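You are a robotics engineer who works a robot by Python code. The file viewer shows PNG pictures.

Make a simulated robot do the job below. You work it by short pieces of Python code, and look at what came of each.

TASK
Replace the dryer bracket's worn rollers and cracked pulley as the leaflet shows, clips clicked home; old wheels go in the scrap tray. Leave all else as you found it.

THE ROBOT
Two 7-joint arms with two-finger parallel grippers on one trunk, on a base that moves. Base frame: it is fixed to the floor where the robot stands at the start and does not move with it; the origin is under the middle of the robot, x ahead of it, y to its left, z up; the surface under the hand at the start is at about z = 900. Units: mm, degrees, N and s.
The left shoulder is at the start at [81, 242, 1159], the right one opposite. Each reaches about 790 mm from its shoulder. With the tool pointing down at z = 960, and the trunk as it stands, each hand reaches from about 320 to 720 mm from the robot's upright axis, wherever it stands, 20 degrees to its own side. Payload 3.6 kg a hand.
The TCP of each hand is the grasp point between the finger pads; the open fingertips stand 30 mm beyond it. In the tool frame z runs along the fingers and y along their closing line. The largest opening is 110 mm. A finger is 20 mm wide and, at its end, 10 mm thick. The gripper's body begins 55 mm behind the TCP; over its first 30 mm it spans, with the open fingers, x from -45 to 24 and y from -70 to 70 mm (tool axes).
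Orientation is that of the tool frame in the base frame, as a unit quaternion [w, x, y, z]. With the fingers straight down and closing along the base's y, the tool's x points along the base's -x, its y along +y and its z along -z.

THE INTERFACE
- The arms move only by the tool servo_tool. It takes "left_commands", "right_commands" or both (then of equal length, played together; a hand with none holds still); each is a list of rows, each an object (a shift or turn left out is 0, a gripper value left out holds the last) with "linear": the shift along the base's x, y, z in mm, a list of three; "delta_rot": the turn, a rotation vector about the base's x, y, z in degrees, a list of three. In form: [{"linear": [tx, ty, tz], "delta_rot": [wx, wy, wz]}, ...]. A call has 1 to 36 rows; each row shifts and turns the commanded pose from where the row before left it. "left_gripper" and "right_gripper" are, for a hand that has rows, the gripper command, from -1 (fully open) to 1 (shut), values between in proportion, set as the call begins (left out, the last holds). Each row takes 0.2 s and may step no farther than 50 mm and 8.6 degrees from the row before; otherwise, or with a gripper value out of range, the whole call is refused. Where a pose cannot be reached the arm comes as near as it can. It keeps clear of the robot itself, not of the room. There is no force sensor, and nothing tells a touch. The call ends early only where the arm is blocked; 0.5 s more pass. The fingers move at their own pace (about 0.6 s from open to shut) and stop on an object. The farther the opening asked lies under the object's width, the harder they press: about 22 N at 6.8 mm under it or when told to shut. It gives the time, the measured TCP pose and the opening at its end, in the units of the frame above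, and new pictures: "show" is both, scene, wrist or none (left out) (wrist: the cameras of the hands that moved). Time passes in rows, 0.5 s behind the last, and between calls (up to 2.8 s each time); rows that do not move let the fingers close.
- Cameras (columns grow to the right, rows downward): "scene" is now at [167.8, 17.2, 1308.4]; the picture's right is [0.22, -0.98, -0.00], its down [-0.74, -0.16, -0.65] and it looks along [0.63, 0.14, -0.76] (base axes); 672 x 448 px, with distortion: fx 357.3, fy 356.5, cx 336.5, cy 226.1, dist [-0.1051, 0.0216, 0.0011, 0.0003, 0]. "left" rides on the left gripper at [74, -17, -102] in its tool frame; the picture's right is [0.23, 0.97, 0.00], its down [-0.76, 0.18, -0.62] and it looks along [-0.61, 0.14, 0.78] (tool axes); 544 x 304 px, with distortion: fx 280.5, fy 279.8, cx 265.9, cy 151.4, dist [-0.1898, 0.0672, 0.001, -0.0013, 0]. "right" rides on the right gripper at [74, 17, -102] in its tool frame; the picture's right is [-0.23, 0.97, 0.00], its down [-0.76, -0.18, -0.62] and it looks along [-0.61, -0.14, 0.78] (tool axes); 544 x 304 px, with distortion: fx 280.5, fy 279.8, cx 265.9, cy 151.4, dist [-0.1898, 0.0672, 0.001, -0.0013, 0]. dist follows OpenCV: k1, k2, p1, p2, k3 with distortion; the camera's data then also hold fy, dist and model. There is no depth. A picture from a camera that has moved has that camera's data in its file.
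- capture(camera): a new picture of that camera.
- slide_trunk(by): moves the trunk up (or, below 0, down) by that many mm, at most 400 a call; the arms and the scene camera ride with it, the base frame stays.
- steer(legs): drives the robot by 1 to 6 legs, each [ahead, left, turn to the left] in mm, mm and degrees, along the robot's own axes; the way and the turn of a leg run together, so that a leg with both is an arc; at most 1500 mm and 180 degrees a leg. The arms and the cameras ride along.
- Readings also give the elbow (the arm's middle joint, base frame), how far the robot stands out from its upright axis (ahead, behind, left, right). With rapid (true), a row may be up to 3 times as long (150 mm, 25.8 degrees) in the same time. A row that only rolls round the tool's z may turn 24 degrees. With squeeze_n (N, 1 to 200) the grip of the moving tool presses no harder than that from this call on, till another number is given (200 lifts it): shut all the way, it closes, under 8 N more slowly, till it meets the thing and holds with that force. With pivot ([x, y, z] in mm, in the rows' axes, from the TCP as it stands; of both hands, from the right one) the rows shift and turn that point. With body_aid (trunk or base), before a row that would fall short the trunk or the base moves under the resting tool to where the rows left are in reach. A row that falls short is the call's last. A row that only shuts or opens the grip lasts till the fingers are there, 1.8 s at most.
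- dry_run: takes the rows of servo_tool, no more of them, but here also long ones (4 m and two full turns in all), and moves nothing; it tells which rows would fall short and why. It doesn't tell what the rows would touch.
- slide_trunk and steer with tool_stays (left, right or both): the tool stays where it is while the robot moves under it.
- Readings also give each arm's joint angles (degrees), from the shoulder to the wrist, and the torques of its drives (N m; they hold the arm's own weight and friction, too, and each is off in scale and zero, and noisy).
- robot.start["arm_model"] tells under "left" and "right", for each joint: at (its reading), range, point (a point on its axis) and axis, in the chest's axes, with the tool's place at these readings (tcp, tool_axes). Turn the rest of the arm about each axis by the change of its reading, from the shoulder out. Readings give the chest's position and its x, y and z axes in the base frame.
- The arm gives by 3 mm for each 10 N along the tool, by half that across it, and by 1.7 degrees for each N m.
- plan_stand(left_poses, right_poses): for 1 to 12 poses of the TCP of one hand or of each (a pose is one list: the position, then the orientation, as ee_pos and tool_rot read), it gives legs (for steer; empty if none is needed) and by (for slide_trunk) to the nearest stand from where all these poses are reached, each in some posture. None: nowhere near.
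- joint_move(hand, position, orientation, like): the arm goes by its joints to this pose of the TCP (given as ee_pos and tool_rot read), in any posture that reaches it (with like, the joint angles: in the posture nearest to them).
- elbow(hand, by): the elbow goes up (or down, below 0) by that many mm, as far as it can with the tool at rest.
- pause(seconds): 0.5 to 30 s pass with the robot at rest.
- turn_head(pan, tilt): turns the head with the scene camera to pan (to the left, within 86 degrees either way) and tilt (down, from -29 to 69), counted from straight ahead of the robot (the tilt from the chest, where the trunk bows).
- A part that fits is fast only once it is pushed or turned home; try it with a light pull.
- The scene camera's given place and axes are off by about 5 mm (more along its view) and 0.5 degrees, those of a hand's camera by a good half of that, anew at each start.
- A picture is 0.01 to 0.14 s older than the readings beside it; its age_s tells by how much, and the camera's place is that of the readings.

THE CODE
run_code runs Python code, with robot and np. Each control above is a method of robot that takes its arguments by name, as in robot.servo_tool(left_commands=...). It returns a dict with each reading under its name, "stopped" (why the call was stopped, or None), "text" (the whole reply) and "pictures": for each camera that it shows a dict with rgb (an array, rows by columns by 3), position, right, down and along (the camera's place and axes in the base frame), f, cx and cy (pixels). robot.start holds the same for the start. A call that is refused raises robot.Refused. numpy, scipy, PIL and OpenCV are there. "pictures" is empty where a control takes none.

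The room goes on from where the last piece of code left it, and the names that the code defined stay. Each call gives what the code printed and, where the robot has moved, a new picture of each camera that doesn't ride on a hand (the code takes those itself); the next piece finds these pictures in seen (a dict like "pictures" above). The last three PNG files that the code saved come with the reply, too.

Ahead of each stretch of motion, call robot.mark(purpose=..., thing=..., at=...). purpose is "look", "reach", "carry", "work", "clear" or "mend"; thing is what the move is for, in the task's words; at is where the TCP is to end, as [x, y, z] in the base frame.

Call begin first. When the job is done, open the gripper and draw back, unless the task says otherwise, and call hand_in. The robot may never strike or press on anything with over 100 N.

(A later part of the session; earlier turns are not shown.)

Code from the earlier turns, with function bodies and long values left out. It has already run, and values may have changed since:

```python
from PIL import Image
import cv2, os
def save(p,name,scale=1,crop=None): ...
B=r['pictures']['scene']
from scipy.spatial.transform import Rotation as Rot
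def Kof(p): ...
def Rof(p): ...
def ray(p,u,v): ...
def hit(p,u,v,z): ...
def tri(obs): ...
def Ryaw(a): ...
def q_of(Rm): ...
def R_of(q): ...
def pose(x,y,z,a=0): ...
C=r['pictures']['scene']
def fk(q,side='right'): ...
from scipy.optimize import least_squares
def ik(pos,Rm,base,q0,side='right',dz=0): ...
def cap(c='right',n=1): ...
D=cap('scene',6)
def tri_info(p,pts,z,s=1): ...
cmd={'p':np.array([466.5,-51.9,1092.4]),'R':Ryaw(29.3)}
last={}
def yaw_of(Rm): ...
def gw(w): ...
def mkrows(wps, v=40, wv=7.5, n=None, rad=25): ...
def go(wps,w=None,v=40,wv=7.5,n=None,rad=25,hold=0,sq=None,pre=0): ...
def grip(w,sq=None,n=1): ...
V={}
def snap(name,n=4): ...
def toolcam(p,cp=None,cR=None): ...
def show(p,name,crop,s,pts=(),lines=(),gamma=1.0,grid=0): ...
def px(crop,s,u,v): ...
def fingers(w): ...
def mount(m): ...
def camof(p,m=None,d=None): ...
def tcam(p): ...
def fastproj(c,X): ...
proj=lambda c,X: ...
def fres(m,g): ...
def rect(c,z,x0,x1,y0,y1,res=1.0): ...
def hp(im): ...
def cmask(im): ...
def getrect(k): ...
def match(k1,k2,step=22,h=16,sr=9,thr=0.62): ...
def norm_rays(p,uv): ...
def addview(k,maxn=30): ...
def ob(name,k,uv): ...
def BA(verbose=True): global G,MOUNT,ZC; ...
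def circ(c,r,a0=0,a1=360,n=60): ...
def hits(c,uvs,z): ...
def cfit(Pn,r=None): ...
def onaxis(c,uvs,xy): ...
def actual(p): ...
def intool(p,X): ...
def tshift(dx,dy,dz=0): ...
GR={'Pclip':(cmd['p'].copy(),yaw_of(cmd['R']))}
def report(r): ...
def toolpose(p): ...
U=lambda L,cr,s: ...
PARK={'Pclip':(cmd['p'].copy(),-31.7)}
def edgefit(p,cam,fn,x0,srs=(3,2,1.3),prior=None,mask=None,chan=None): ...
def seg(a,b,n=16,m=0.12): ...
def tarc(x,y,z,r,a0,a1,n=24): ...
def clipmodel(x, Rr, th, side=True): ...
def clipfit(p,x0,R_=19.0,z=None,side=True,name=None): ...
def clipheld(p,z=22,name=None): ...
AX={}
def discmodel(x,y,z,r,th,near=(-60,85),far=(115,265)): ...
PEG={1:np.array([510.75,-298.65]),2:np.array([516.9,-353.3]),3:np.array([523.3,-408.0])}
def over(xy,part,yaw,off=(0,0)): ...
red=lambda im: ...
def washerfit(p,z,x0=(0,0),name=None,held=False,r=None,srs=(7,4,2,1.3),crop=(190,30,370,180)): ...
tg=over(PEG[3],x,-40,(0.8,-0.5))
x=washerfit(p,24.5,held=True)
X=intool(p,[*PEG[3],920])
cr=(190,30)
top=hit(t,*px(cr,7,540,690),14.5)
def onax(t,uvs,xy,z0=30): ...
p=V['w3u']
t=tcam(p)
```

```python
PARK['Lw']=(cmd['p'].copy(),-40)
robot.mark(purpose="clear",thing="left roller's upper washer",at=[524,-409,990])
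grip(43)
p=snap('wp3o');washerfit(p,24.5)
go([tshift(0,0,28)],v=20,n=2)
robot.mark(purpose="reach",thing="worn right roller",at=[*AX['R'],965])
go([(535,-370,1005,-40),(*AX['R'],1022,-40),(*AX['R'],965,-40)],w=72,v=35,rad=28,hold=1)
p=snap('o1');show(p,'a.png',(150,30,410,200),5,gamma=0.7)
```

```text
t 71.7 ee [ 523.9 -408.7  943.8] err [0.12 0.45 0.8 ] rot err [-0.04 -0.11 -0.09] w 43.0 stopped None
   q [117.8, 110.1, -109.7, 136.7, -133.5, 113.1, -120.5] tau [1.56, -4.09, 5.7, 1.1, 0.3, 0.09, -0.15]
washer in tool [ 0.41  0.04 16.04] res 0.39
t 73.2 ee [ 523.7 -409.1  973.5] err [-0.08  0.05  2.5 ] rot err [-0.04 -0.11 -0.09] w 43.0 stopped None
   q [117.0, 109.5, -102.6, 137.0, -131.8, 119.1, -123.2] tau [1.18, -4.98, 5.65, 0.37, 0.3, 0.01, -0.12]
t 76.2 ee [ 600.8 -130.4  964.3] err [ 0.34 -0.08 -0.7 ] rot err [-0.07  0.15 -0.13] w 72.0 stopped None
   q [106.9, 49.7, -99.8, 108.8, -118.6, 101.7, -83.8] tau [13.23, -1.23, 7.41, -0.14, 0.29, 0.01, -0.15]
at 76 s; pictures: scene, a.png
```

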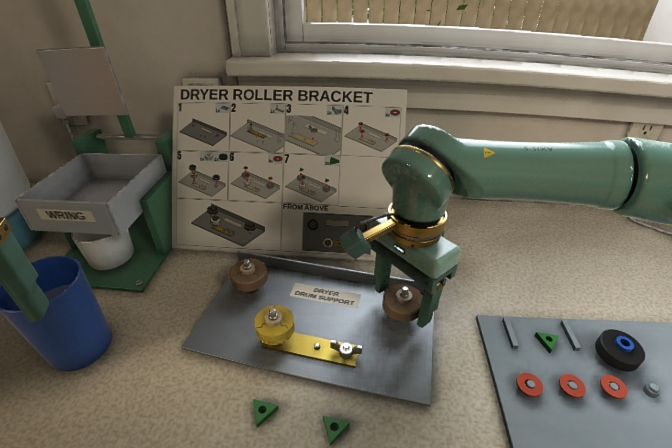

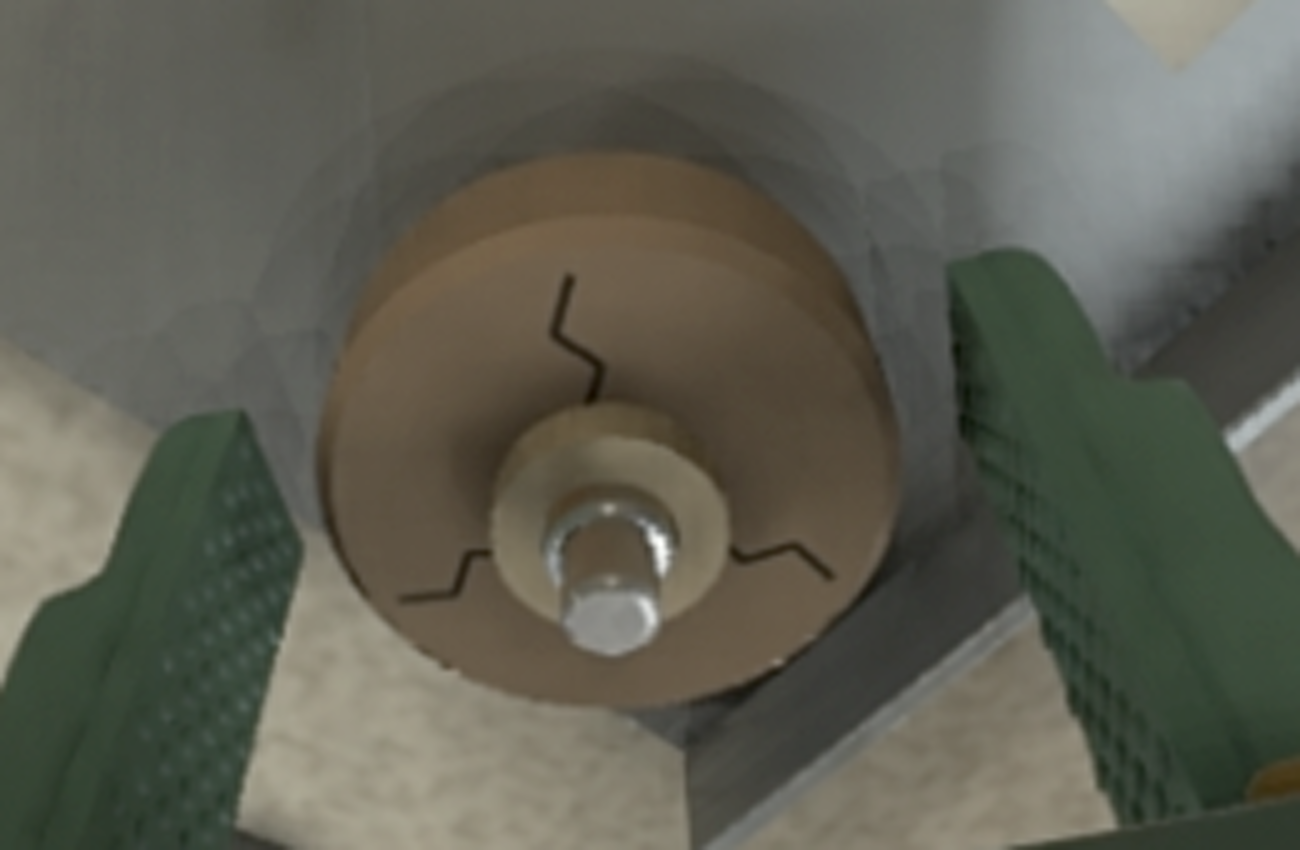

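```python
t=tcam(p);s_=hit(t,*px((150,30),5,612,622),-2.4);print('shaft in tool',s_)
print('hub',cfit(hits(t,U([(492,530),(520,465),(610,436),(700,465),(731,530),(700,600),(530,605)],(150,30),5),11)))
assert abs(s_[1])<1.2
grip(0)
p=snap('o1c');GR['Rold']=cmd['p'].copy()
robot.mark(purpose="work",thing="worn right roller",at=[*AX['R'],1022])
go([tshift(0,0,57)],v=10)
p=snap('o1u');show(p,'a.png',(150,0,410,200),5,gamma=0.7)
Dn=cap('scene',4);show(Dn,'b.png',(350,240,460,350),9,gamma=0.7)
```

```text
shaft in tool [-2.17  0.01 -2.4 ]
hub (array([-2.61,  0.04, 11.52]), 0.15435097419322083)
t 77.2 ee [ 600.9 -130.1  964.2] err [ 0.44  0.22 -0.8 ] rot err [-0.03  0.25 -0.13] w 56.7 stopped None
   q [106.8, 49.6, -99.8, 108.7, -118.5, 101.7, -83.8] tau [13.75, -2.06, 7.48, -0.02, 0.23, 0.02, -0.11]
t 79.1 ee [ 600.3 -130.6 1023.6] err [-0.16 -0.28  1.6 ] rot err [-0.03  0.25 -0.13] w 56.7 stopped None
   q [114.2, 49.4, -98.3, 108.0, -115.3, 109.0, -88.0] tau [13.48, -1.96, 6.99, -0.33, 0.32, 0.15, -0.18]
at 79 s; pictures: scene, a.png, b.png
```

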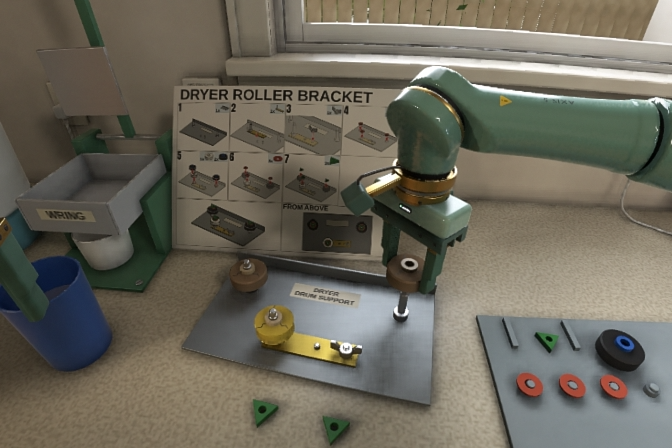

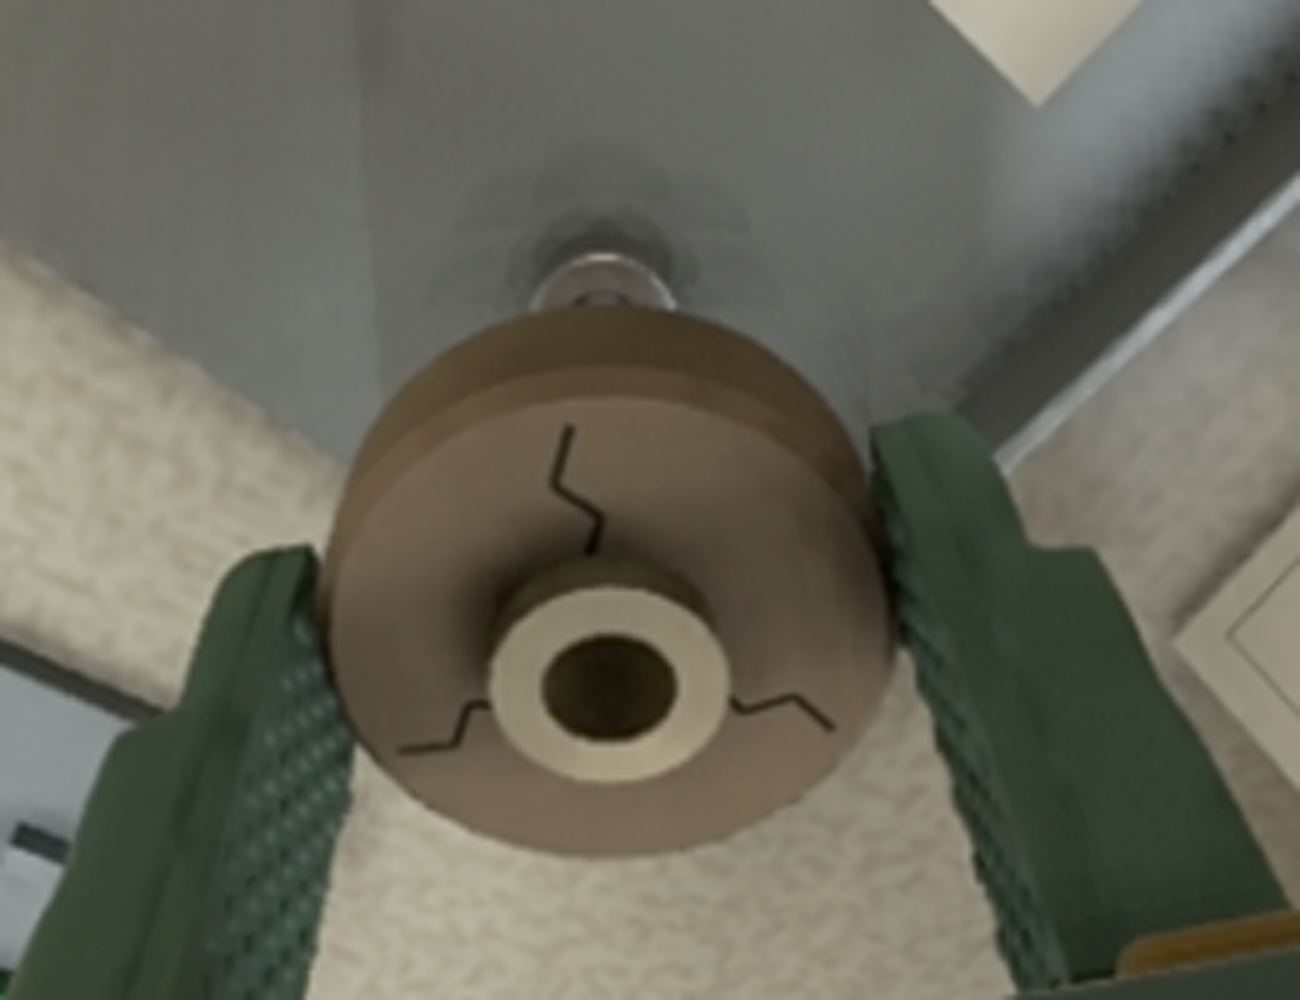

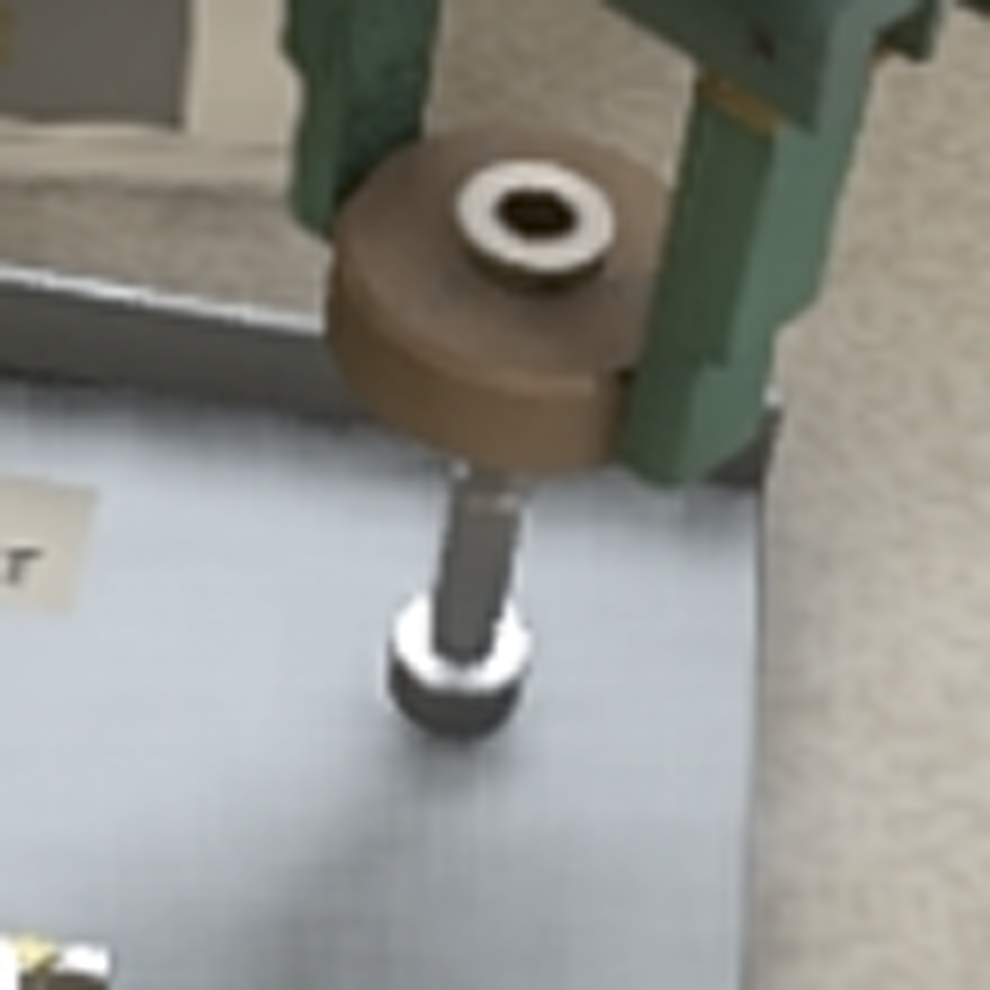

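```python
show(V['h3'],'a.png',(75,180,150,245),14,gamma=0.55)
show(V['u3'],'b.png',(60,190,160,260),11,gamma=0.55)
Dn=cap('scene',12);show(Dn,'c.png',(345,105,405,160),16,gamma=0.7)
```

```text
at 79 s; pictures: a.png, b.png, c.png
```

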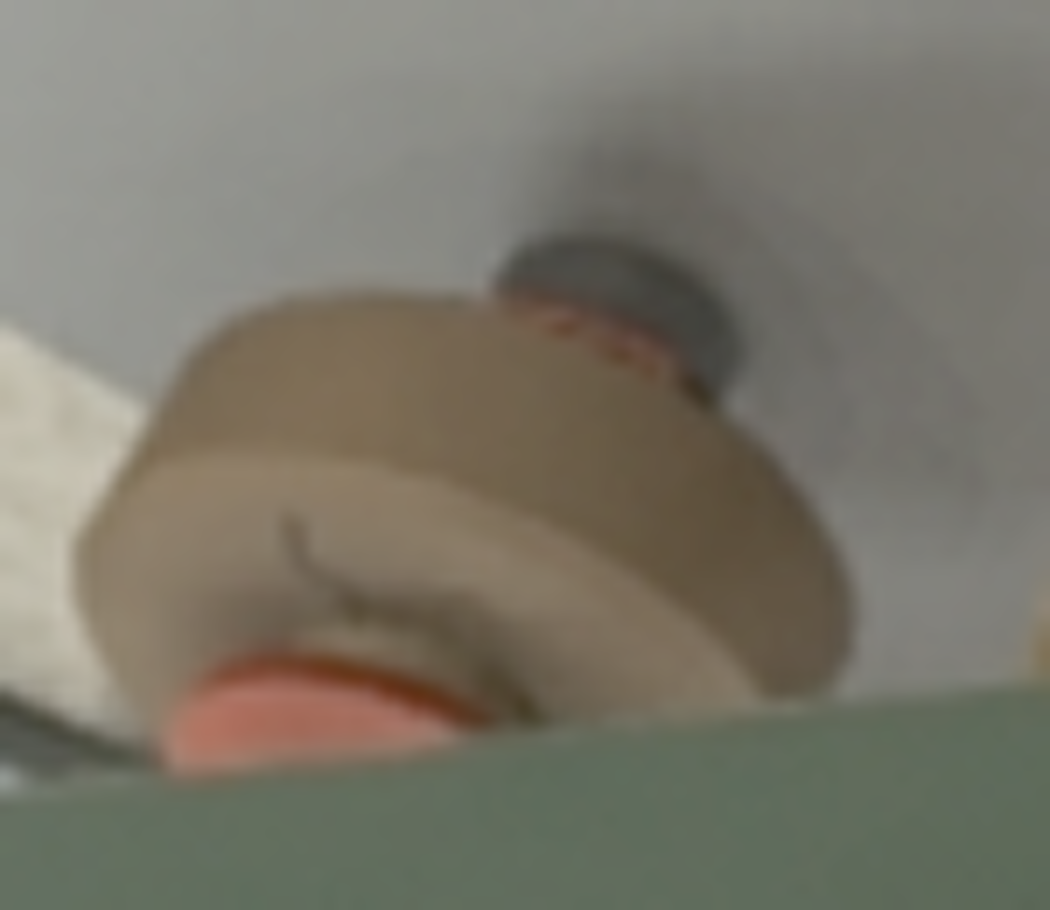

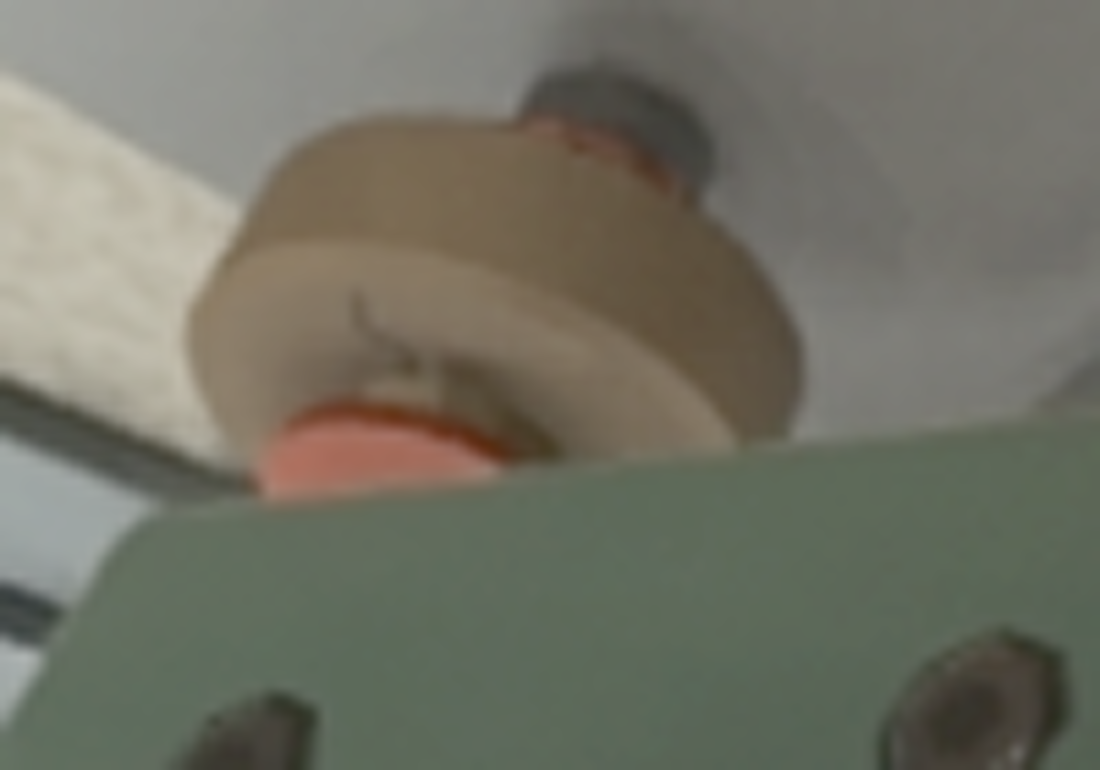

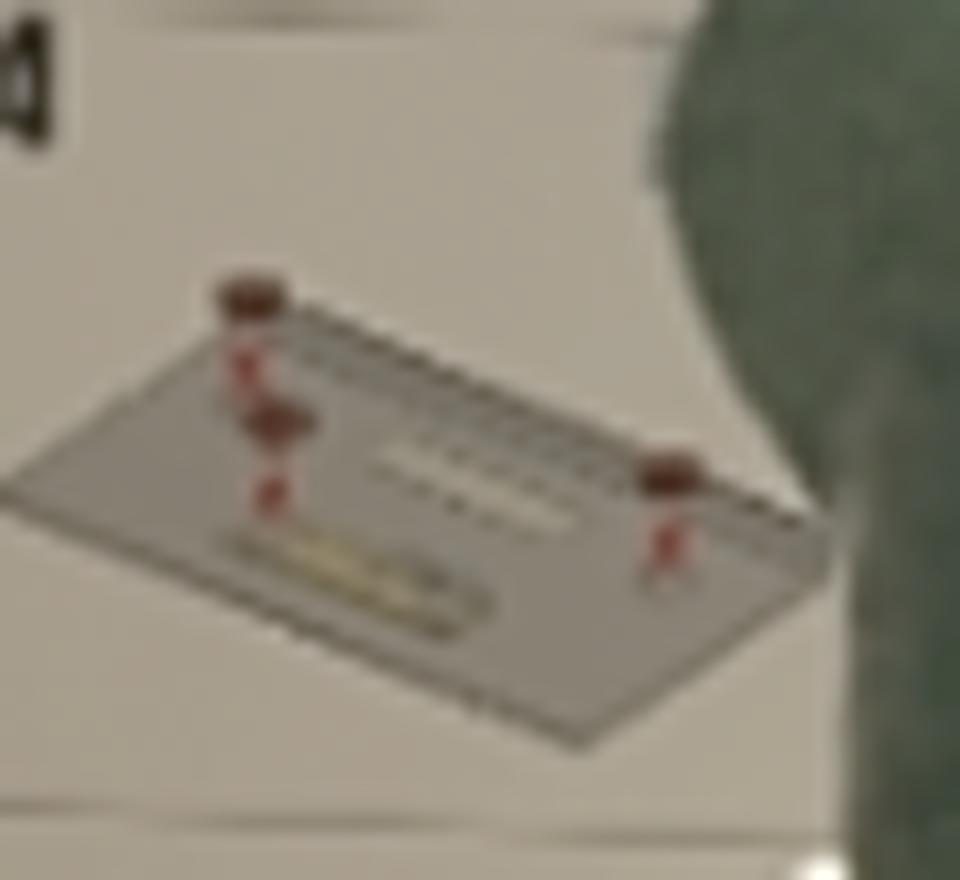

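```python
t=tcam(V['o1u']);cr=(150,0)
print('hub top',cfit(hits(t,U([(490,690),(520,622),(610,586),(700,620),(732,690),(695,757),(610,783),(525,757)],cr,5),11)))
print('bore',cfit(hits(t,U([(541,688),(610,632),(679,688),(610,743)],cr,5),11)))
print('collar',cfit(hits(t,U([(530,308),(555,268),(603,253),(650,268),(679,308)],cr,5),102.5)))
robot.mark(purpose="mend",thing="lower washer clinging to the worn right roller",at=[603,-127,1009])
go([tshift(0,0,-17.5)],v=6)
s0=cap('scene',4);p=snap('m0')
go([tshift(0,4,0),tshift(0,4,4.3)],v=1.3,rad=0.5)
p=snap('m1');s1=cap('scene',4)
Image.fromarray(np.hstack([cv2.resize(s['rgb'][255:335,370:440],None,fx=10,fy=10,interpolation=cv2.INTER_CUBIC) for s in (s0,s1)])).save('b.png')
show(p,'a.png',(150,0,410,200),4,gamma=0.7)
```

```text
hub top (array([-2.96, -0.08, 11.59]), 0.09990896377832562)
bore (array([-2.76, -0.12,  6.56]), 0.03420450448037198)
collar (array([-1.54,  0.55, 11.43]), 0.10579369292133672)
t 80.2 ee [ 601.3 -131.1 1004.8] err [ 0.84 -0.78  0.3 ] rot err [-0.03  0.25 -0.13] w 56.7 stopped None
   q [111.9, 49.5, -98.8, 108.0, -116.3, 106.7, -86.9] tau [13.19, -2.23, 7.33, -0.8, 0.22, 0.03, -0.12]
t 82.7 ee [ 602.2 -127.1 1010.4] err [-0.83  0.16  1.6 ] rot err [-0.03  0.25 -0.13] w 56.7 stopped None
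   q [112.5, 48.9, -98.7, 107.3, -115.9, 107.3, -87.4] tau [13.94, -2.42, 7.32, -0.21, 0.25, 0.08, -0.14]
at 83 s; pictures: scene, b.png, a.png
```

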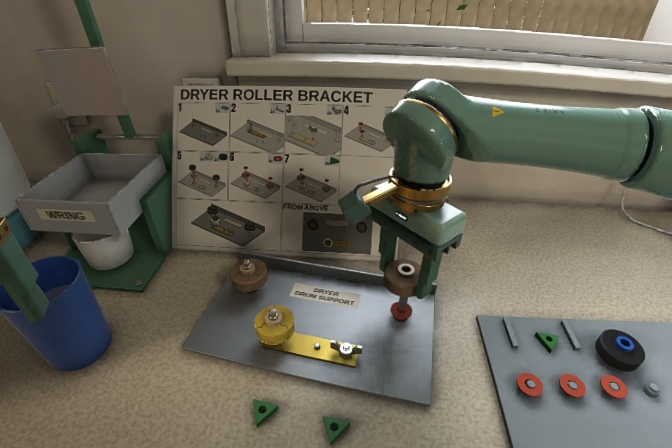

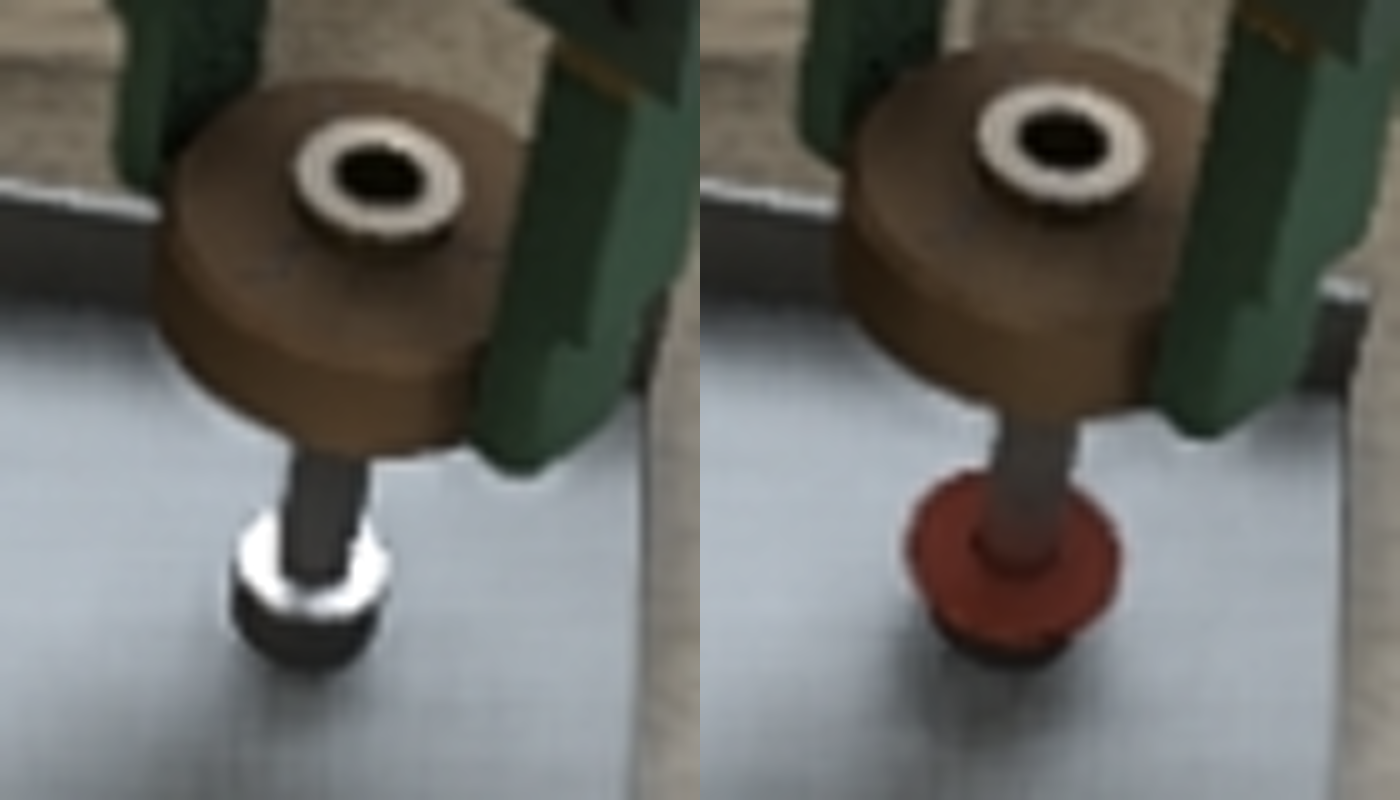

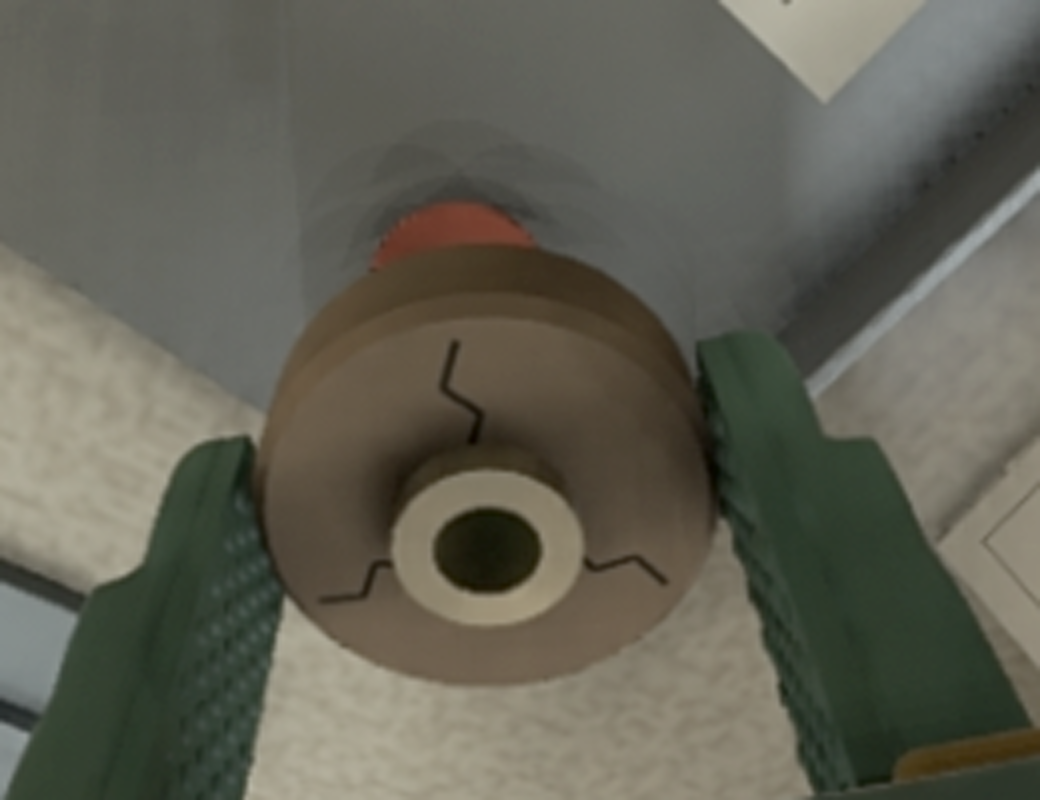

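```python
wps=[tshift(0,0,18),(585,-400,1022,-85),(560,-800,1015,-160)]
rows,Q=mkrows(wps,v=42,rad=15);print(len(rows),robot.dry_run(right_commands=rows)['text'])
robot.mark(purpose="carry",thing="worn right roller",at=[560,-800,1015])
go(wps,v=42,rad=15)
p=snap('t1');save(p,'a.png',2.5)
im=rect(camof(p),925,380,760,-1080,-560,0.5);Image.fromarray(im).save('b.png')
```

```text
20 every row is in reach
t 87.2 ee [ 556.6 -799.2 1017.6] err [-3.4  0.8  2.6] rot err [0.11 0.02 0.15] w 56.7 stopped None
   q [100.1, 113.1, -79.1, 56.3, -139.0, 123.2, -91.2] tau [-2.22, -0.73, 5.65, 1.31, 0.27, -0.01, -0.07]
at 87 s; pictures: scene, a.png, b.png
```

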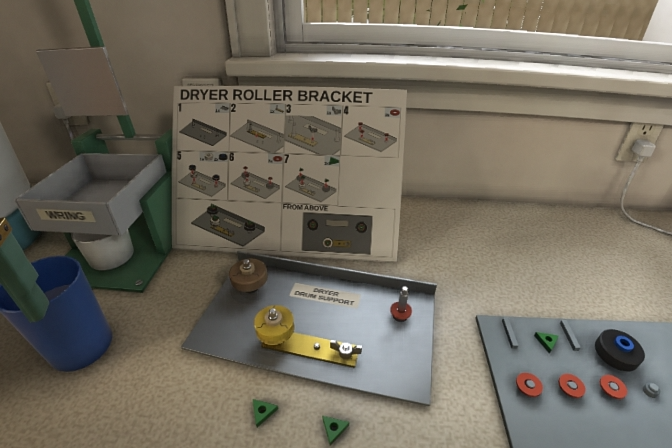

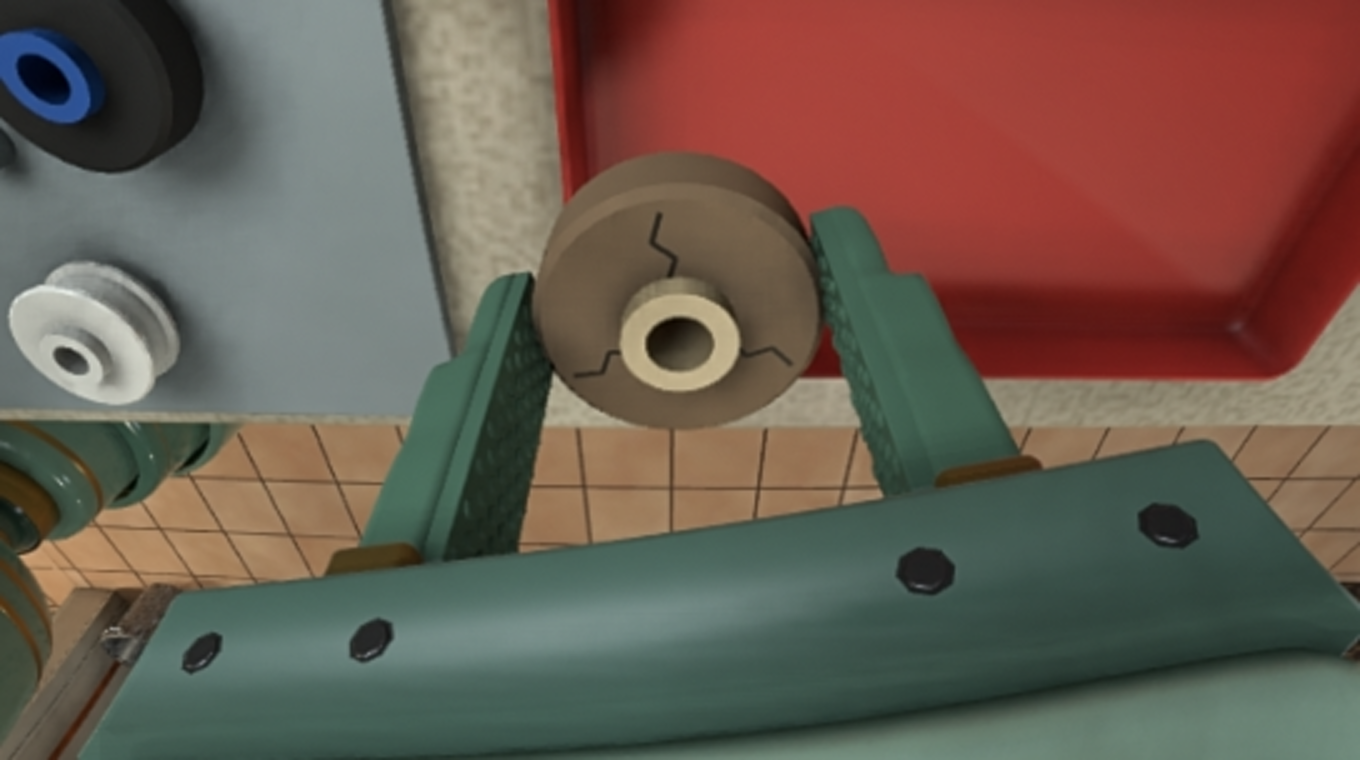

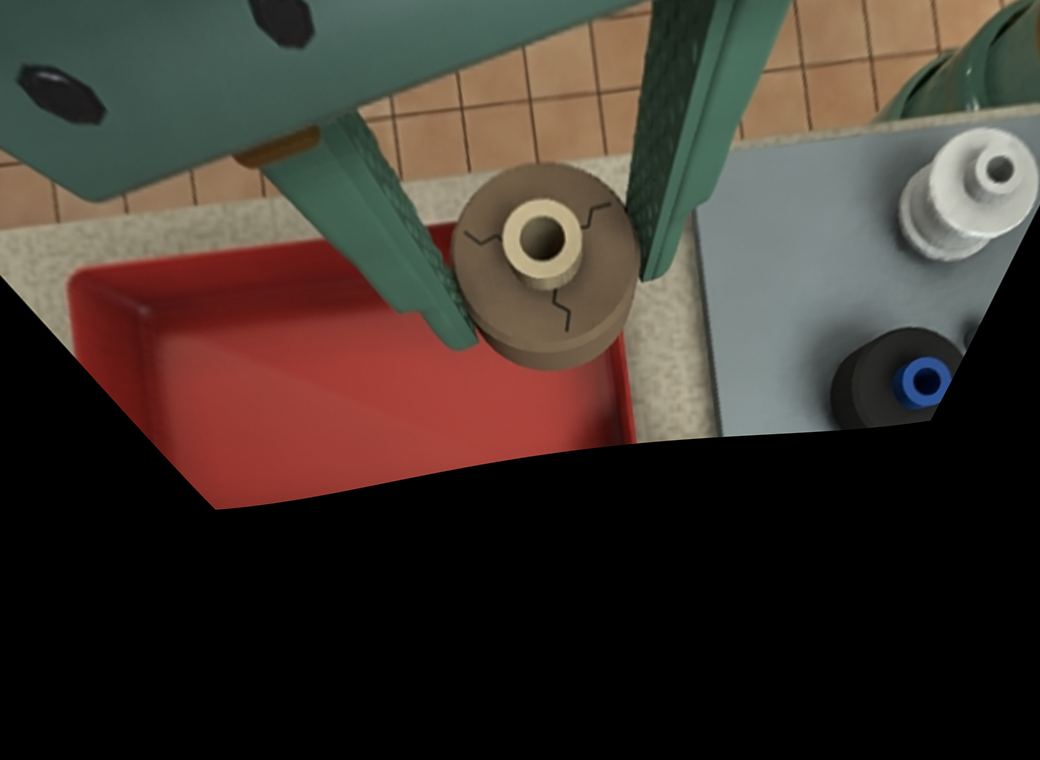

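```python
c=camof(V['t1'])
for uv in [(551,5),(565,195),(1290,375),(820,378)]: print(hit(c,uv[0]/2.5,uv[1]/2.5,926))
print('floor corner',hit(c,1237/2.5,330/2.5,903))
H=np.radians(-63);TAX=np.array([np.sin(H),-np.cos(H),0])
def Rfull(yaw,tilt=0): return Rot.from_rotvec(TAX*tilt,degrees=True).as_matrix()@Ryaw(yaw)
cmd['yaw']=yaw_of(cmd['R']);cmd['tilt']=0.0
def mkrows(wps,v=40,wv=7.5,n=None,rad=25):
    pts=[np.r_[cmd['p'],cmd['yaw'],cmd['tilt']]]+[np.r_[np.array(w,float),np.zeros(5-len(w))] for w in wps]
    dense=[pts[0]]
    for i in range(1,len(pts)-1):
        a,b,c=pts[i-1],pts[i],pts[i+1]
        la=np.linalg.norm((b-a)[:3]);lc=np.linalg.norm((c-b)[:3])
        p0=b+(a-b)*min(0.45,rad/max(la,1e-6));p2=b+(c-b)*min(0.45,rad/max(lc,1e-6))
        for t in np.linspace(0,1,9): dense.append((1-t)**2*p0+2*t*(1-t)*b+t*t*p2)
    dense.append(pts[-1]);dense=np.array(dense)
    d=np.diff(dense,axis=0);cost=np.maximum(np.linalg.norm(d[:,:3],axis=1)/v,np.linalg.norm(d[:,3:],axis=1)/wv)+1e-9
    s=np.r_[0,np.cumsum(cost)]
    if n is None: n=int(np.ceil(s[-1]+(2.2 if s[-1]>3 else 1.0)))
    k=np.arange(n)+0.5;ramp=min(2.2,n/2)
    vel=np.minimum(1,np.minimum(k,n-k)/ramp);ss=np.r_[0,np.cumsum(vel)];ss*=s[-1]/ss[-1]
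    Q=np.array([np.interp(ss,s,dense[:,j]) for j in range(5)]).T
    rows=[];Rp=cmd['R']
    for i in range(1,len(Q)):
        Rn=Rfull(*Q[i,3:])
        rows.append({'linear':[float(x) for x in Q[i,:3]-Q[i-1,:3]],'delta_rot':[float(x) for x in Rot.from_matrix(Rn@Rp.T).as_rotvec(degrees=True)]});Rp=Rn
    return rows,Q[-1]
def go(wps,w=None,v=40,wv=7.5,n=None,rad=25,hold=0,sq=None,pre=0):
    rows,Q=mkrows(wps,v,wv,n,rad)
    rows=[{'linear':[0,0,0]}]*pre+rows+[{'linear':[0,0,0]}]*hold
    kw={}
    if w is not None: kw['right_gripper']=gw(w)
    if sq is not None: kw['squeeze_n']=sq
    r=robot.servo_tool(right_commands=rows,**kw)
    cmd['p']=Q[:3].copy();cmd['yaw'],cmd['tilt']=Q[3:];cmd['R']=Rfull(*Q[3:]);report(r)
    if r['stopped']: print(r['text']); raise RuntimeError('stopped')
    return r
def tshift(dx,dy,dz=0): return (*(cmd['p']+cmd['R']@np.array([dx,dy,0])+[0,0,dz]),cmd['yaw'],cmd['tilt'])
O=np.array([484,-774.]);uu=np.array([0.993,0.122]);vv=np.array([0.122,-0.993])
def trayp(u,v): return O+u*uu+v*vv
for tilt in (12,14):
    Rm=Rfull(-165,tilt);tcp=np.r_[trayp(42,128),903.5+11.5*np.sin(np.radians(tilt))]-Rm@np.array([-2.8,0,41.5]);print(tilt,tcp)
    rows,Q=mkrows([(*(tcp+[0,0,40]),-165,tilt),(*tcp,-165,tilt)],v=25,rad=20);print(robot.dry_run(right_commands=rows)['text'])
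    print(ik(tcp,Rm,(69.3,-161.4,29.4),np.array(last['right_joint angles']))[:2])
for uv in [(102,54),(40,54)]: print(trayp(*uv),ik([*trayp(*uv),945],Rfull(-173),(69.3,-161.4,29.4),np.array(last['right_joint angles']))[:2])
```

```text
[ 600.25 -763.21  926.  ]
[ 548.12 -769.47  926.  ]
[  517.65 -1046.63   926.  ]
[ 491.8 -859.3  926. ]
floor corner [  521.58 -1036.18   903.  ]
12 [ 540.1  -887.56  946.61]
every row is in reach
(array([ 118.28,  111.13,  -94.38,   37.23, -137.68,   97.33,  -88.96]), np.float64(0.0007051072094988878))
14 [ 539.46 -886.29  946.69]
every row is in reach
(array([ 118.95,  114.04,  -94.14,   43.16, -139.4 ,   96.4 ,  -85.6 ]), np.float64(0.00044533770119536763))
[ 591.87 -815.18] (array([ 111.98,  101.75, -100.87,   34.28, -126.52,  107.46,  -79.08]), np.float64(0.0011526512229665291))
[ 530.31 -822.74] (array([ 114.44,  116.06,  -94.57,   52.09, -137.68,  113.55,  -78.93]), np.float64(0.00028129858040944894))
at 87 s; pictures: scene
```

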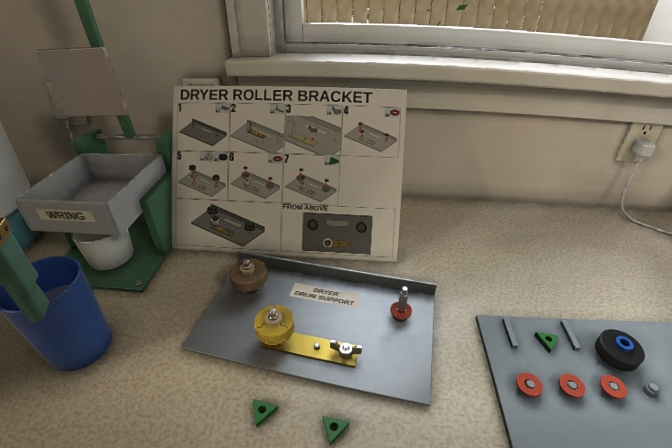

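```python
O=np.array([480.6,-777.7]);tilt=10
Rm=Rfull(-165,tilt);tcp=np.r_[trayp(47,126),903.0+11.5*np.sin(np.radians(tilt))]-Rm@np.array([-2.8,0,41.5]);print(tcp)
wps=[(*(tcp+[0,3,38]),-165,tilt),(*tcp,-165,tilt)]
rows,Q=mkrows(wps,v=25,rad=20);txt=robot.dry_run(right_commands=rows)['text'];print(txt);assert 'every row' in txt
robot.mark(purpose="carry",thing="worn right roller",at=list(tcp))
go(wps,v=25,rad=20)
p=snap('t1d');save(p,'a.png',2.5)
```

```text
[ 542.07 -889.93  945.97]
every row is in reach
t 89.9 ee [ 543.1 -891.4  948.1] err [ 1.03 -1.47  2.13] rot err [ 0.13  0.03 -0.01] w 56.7 stopped None
   q [115.4, 107.2, -96.4, 30.4, -131.7, 96.9, -91.8] tau [-3.35, -6.35, 3.48, 1.44, 0.18, -0.11, -0.09]
at 90 s; pictures: scene, a.png
```

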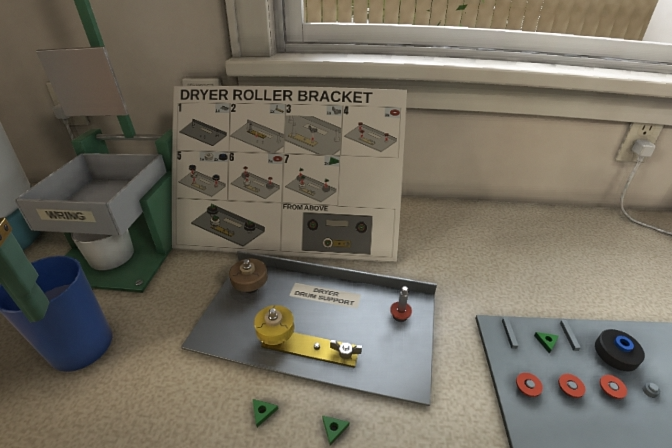

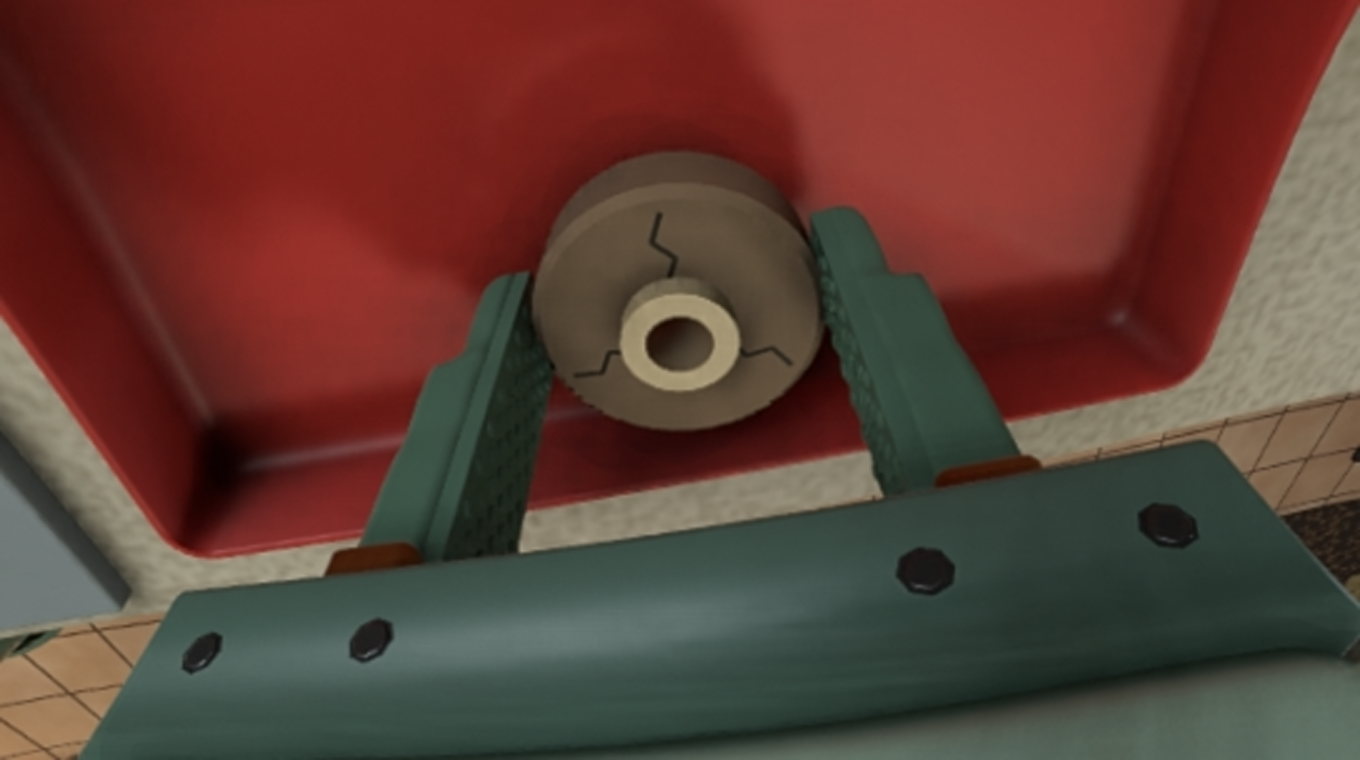

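```python
c=camof(V['t1'])
r2=hit(c,42/2.5,78/2.5,940);pu=hit(c,69/2.5,361/2.5,940);print(r2,pu)
print('pulley',tri([(c,69/2.5,361/2.5),(camof(V['k1']),148/2.5,625/2.5)]))
robot.mark(purpose="clear",thing="worn right roller",at=[540,-880,995])
grip(72)
p=snap('t1o')
robot.mark(purpose="reach",thing="new roller",at=[r2[0],r2[1],951])
go([(539,-882,1000,-165,10),(r2[0],r2[1],1000,-125,0),(r2[0],r2[1],985,-125,0)],v=38,rad=22,hold=1)
p=snap('n1');save(p,'a.png',2.5);save(V['t1o'],'b.png',1.5)
```

```text
[ 575.63 -630.13  940.  ] [ 477.28 -596.04  940.  ]
pulley (array([ 477.3 , -594.7 ,  938.52]), [1.1, 1.1])
t 90.4 ee [ 542.6 -891.6  947.6] err [ 0.53 -1.67  1.63] rot err [ 0.03 -0.09  0.11] w 71.6 stopped None
   q [115.4, 107.2, -96.6, 30.4, -131.7, 96.8, -91.8] tau [-3.51, -6.35, 3.69, 1.26, 0.22, -0.03, -0.12]
t 93.0 ee [ 573.7 -630.9  986.3] err [-1.93 -0.77  1.3 ] rot err [ 0.05 -0.1  -0.33] w 71.6 stopped None
   q [105.4, 119.6, -89.1, 99.3, -131.6, 118.2, -86.0] tau [-0.89, -2.06, 6.94, 0.67, 0.36, 0.03, -0.13]
at 93 s; pictures: scene, a.png, b.png
```

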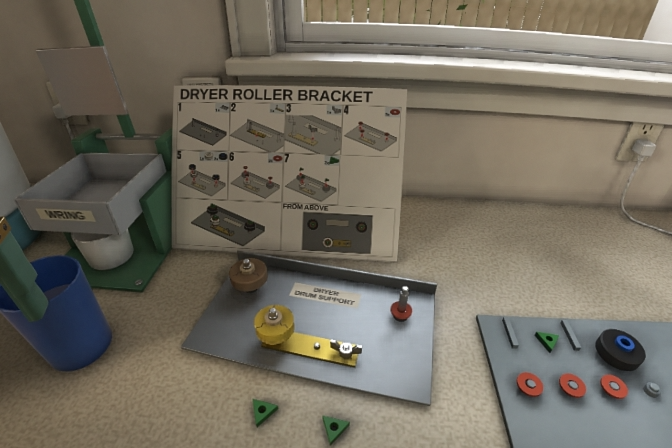

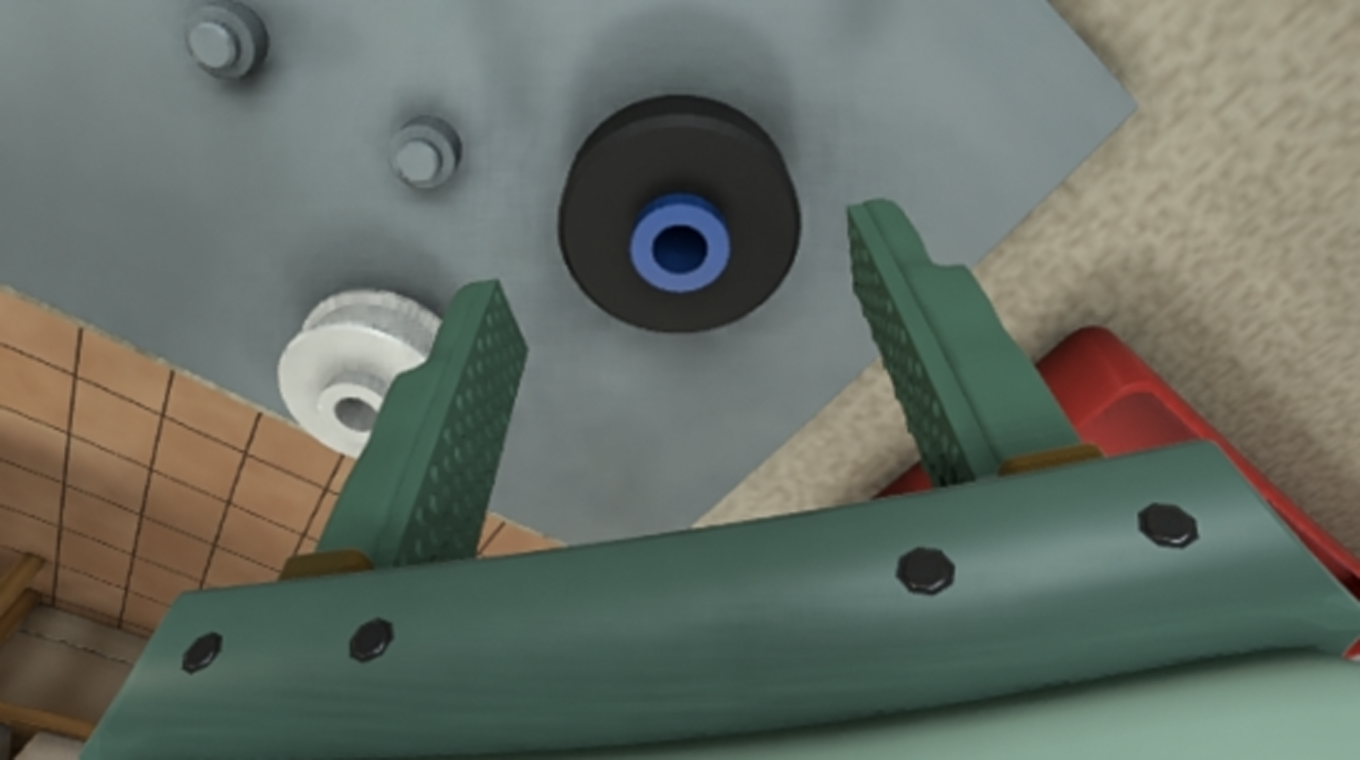

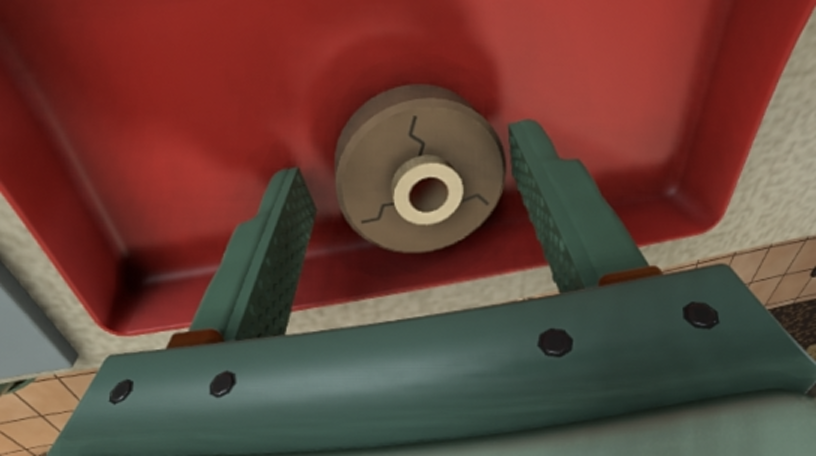

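```python
def hubfit(p,z,x0,name=None,r=11.55,srs=(6,3,2,1.3),crop=(200,40,350,190)):
    t=tcam(p)
    x,e,ls,E=edgefit(p,t,lambda x:[tarc(x[0],x[1],z,x[2],0,350,48),tarc(x[0],x[1],z,x[3],0,350,36)],[*x0,r,6.55],srs=srs)
    print('hub in tool',x,'res',round(e,2))
    if name: show(p,name,crop,7,lines=ls,gamma=0.7)
    return x
hubfit(V['o1u'],11,(-2.8,0))
p=V['n1'];t=tcam(p);X=hit(t,680/2.5,248/2.5,46);print(X)
x=hubfit(p,46,X[:2],'a.png',srs=(2,1.3))
print('tyre top',onax(t,U([(565,260),(600,305),(680,333),(760,305),(795,260)],(0,0),2.5),x[:2],52))
```

```text
hub in tool [-2.8  -0.22 11.44  6.49] res 0.1
[-0.84  1.03 46.  ]
hub in tool [-0.93  0.74 11.35  6.37] res 0.08
tyre top (array([54.66, 29.3 ]), 0.30212302259805346)
at 93 s; pictures: a.png
```

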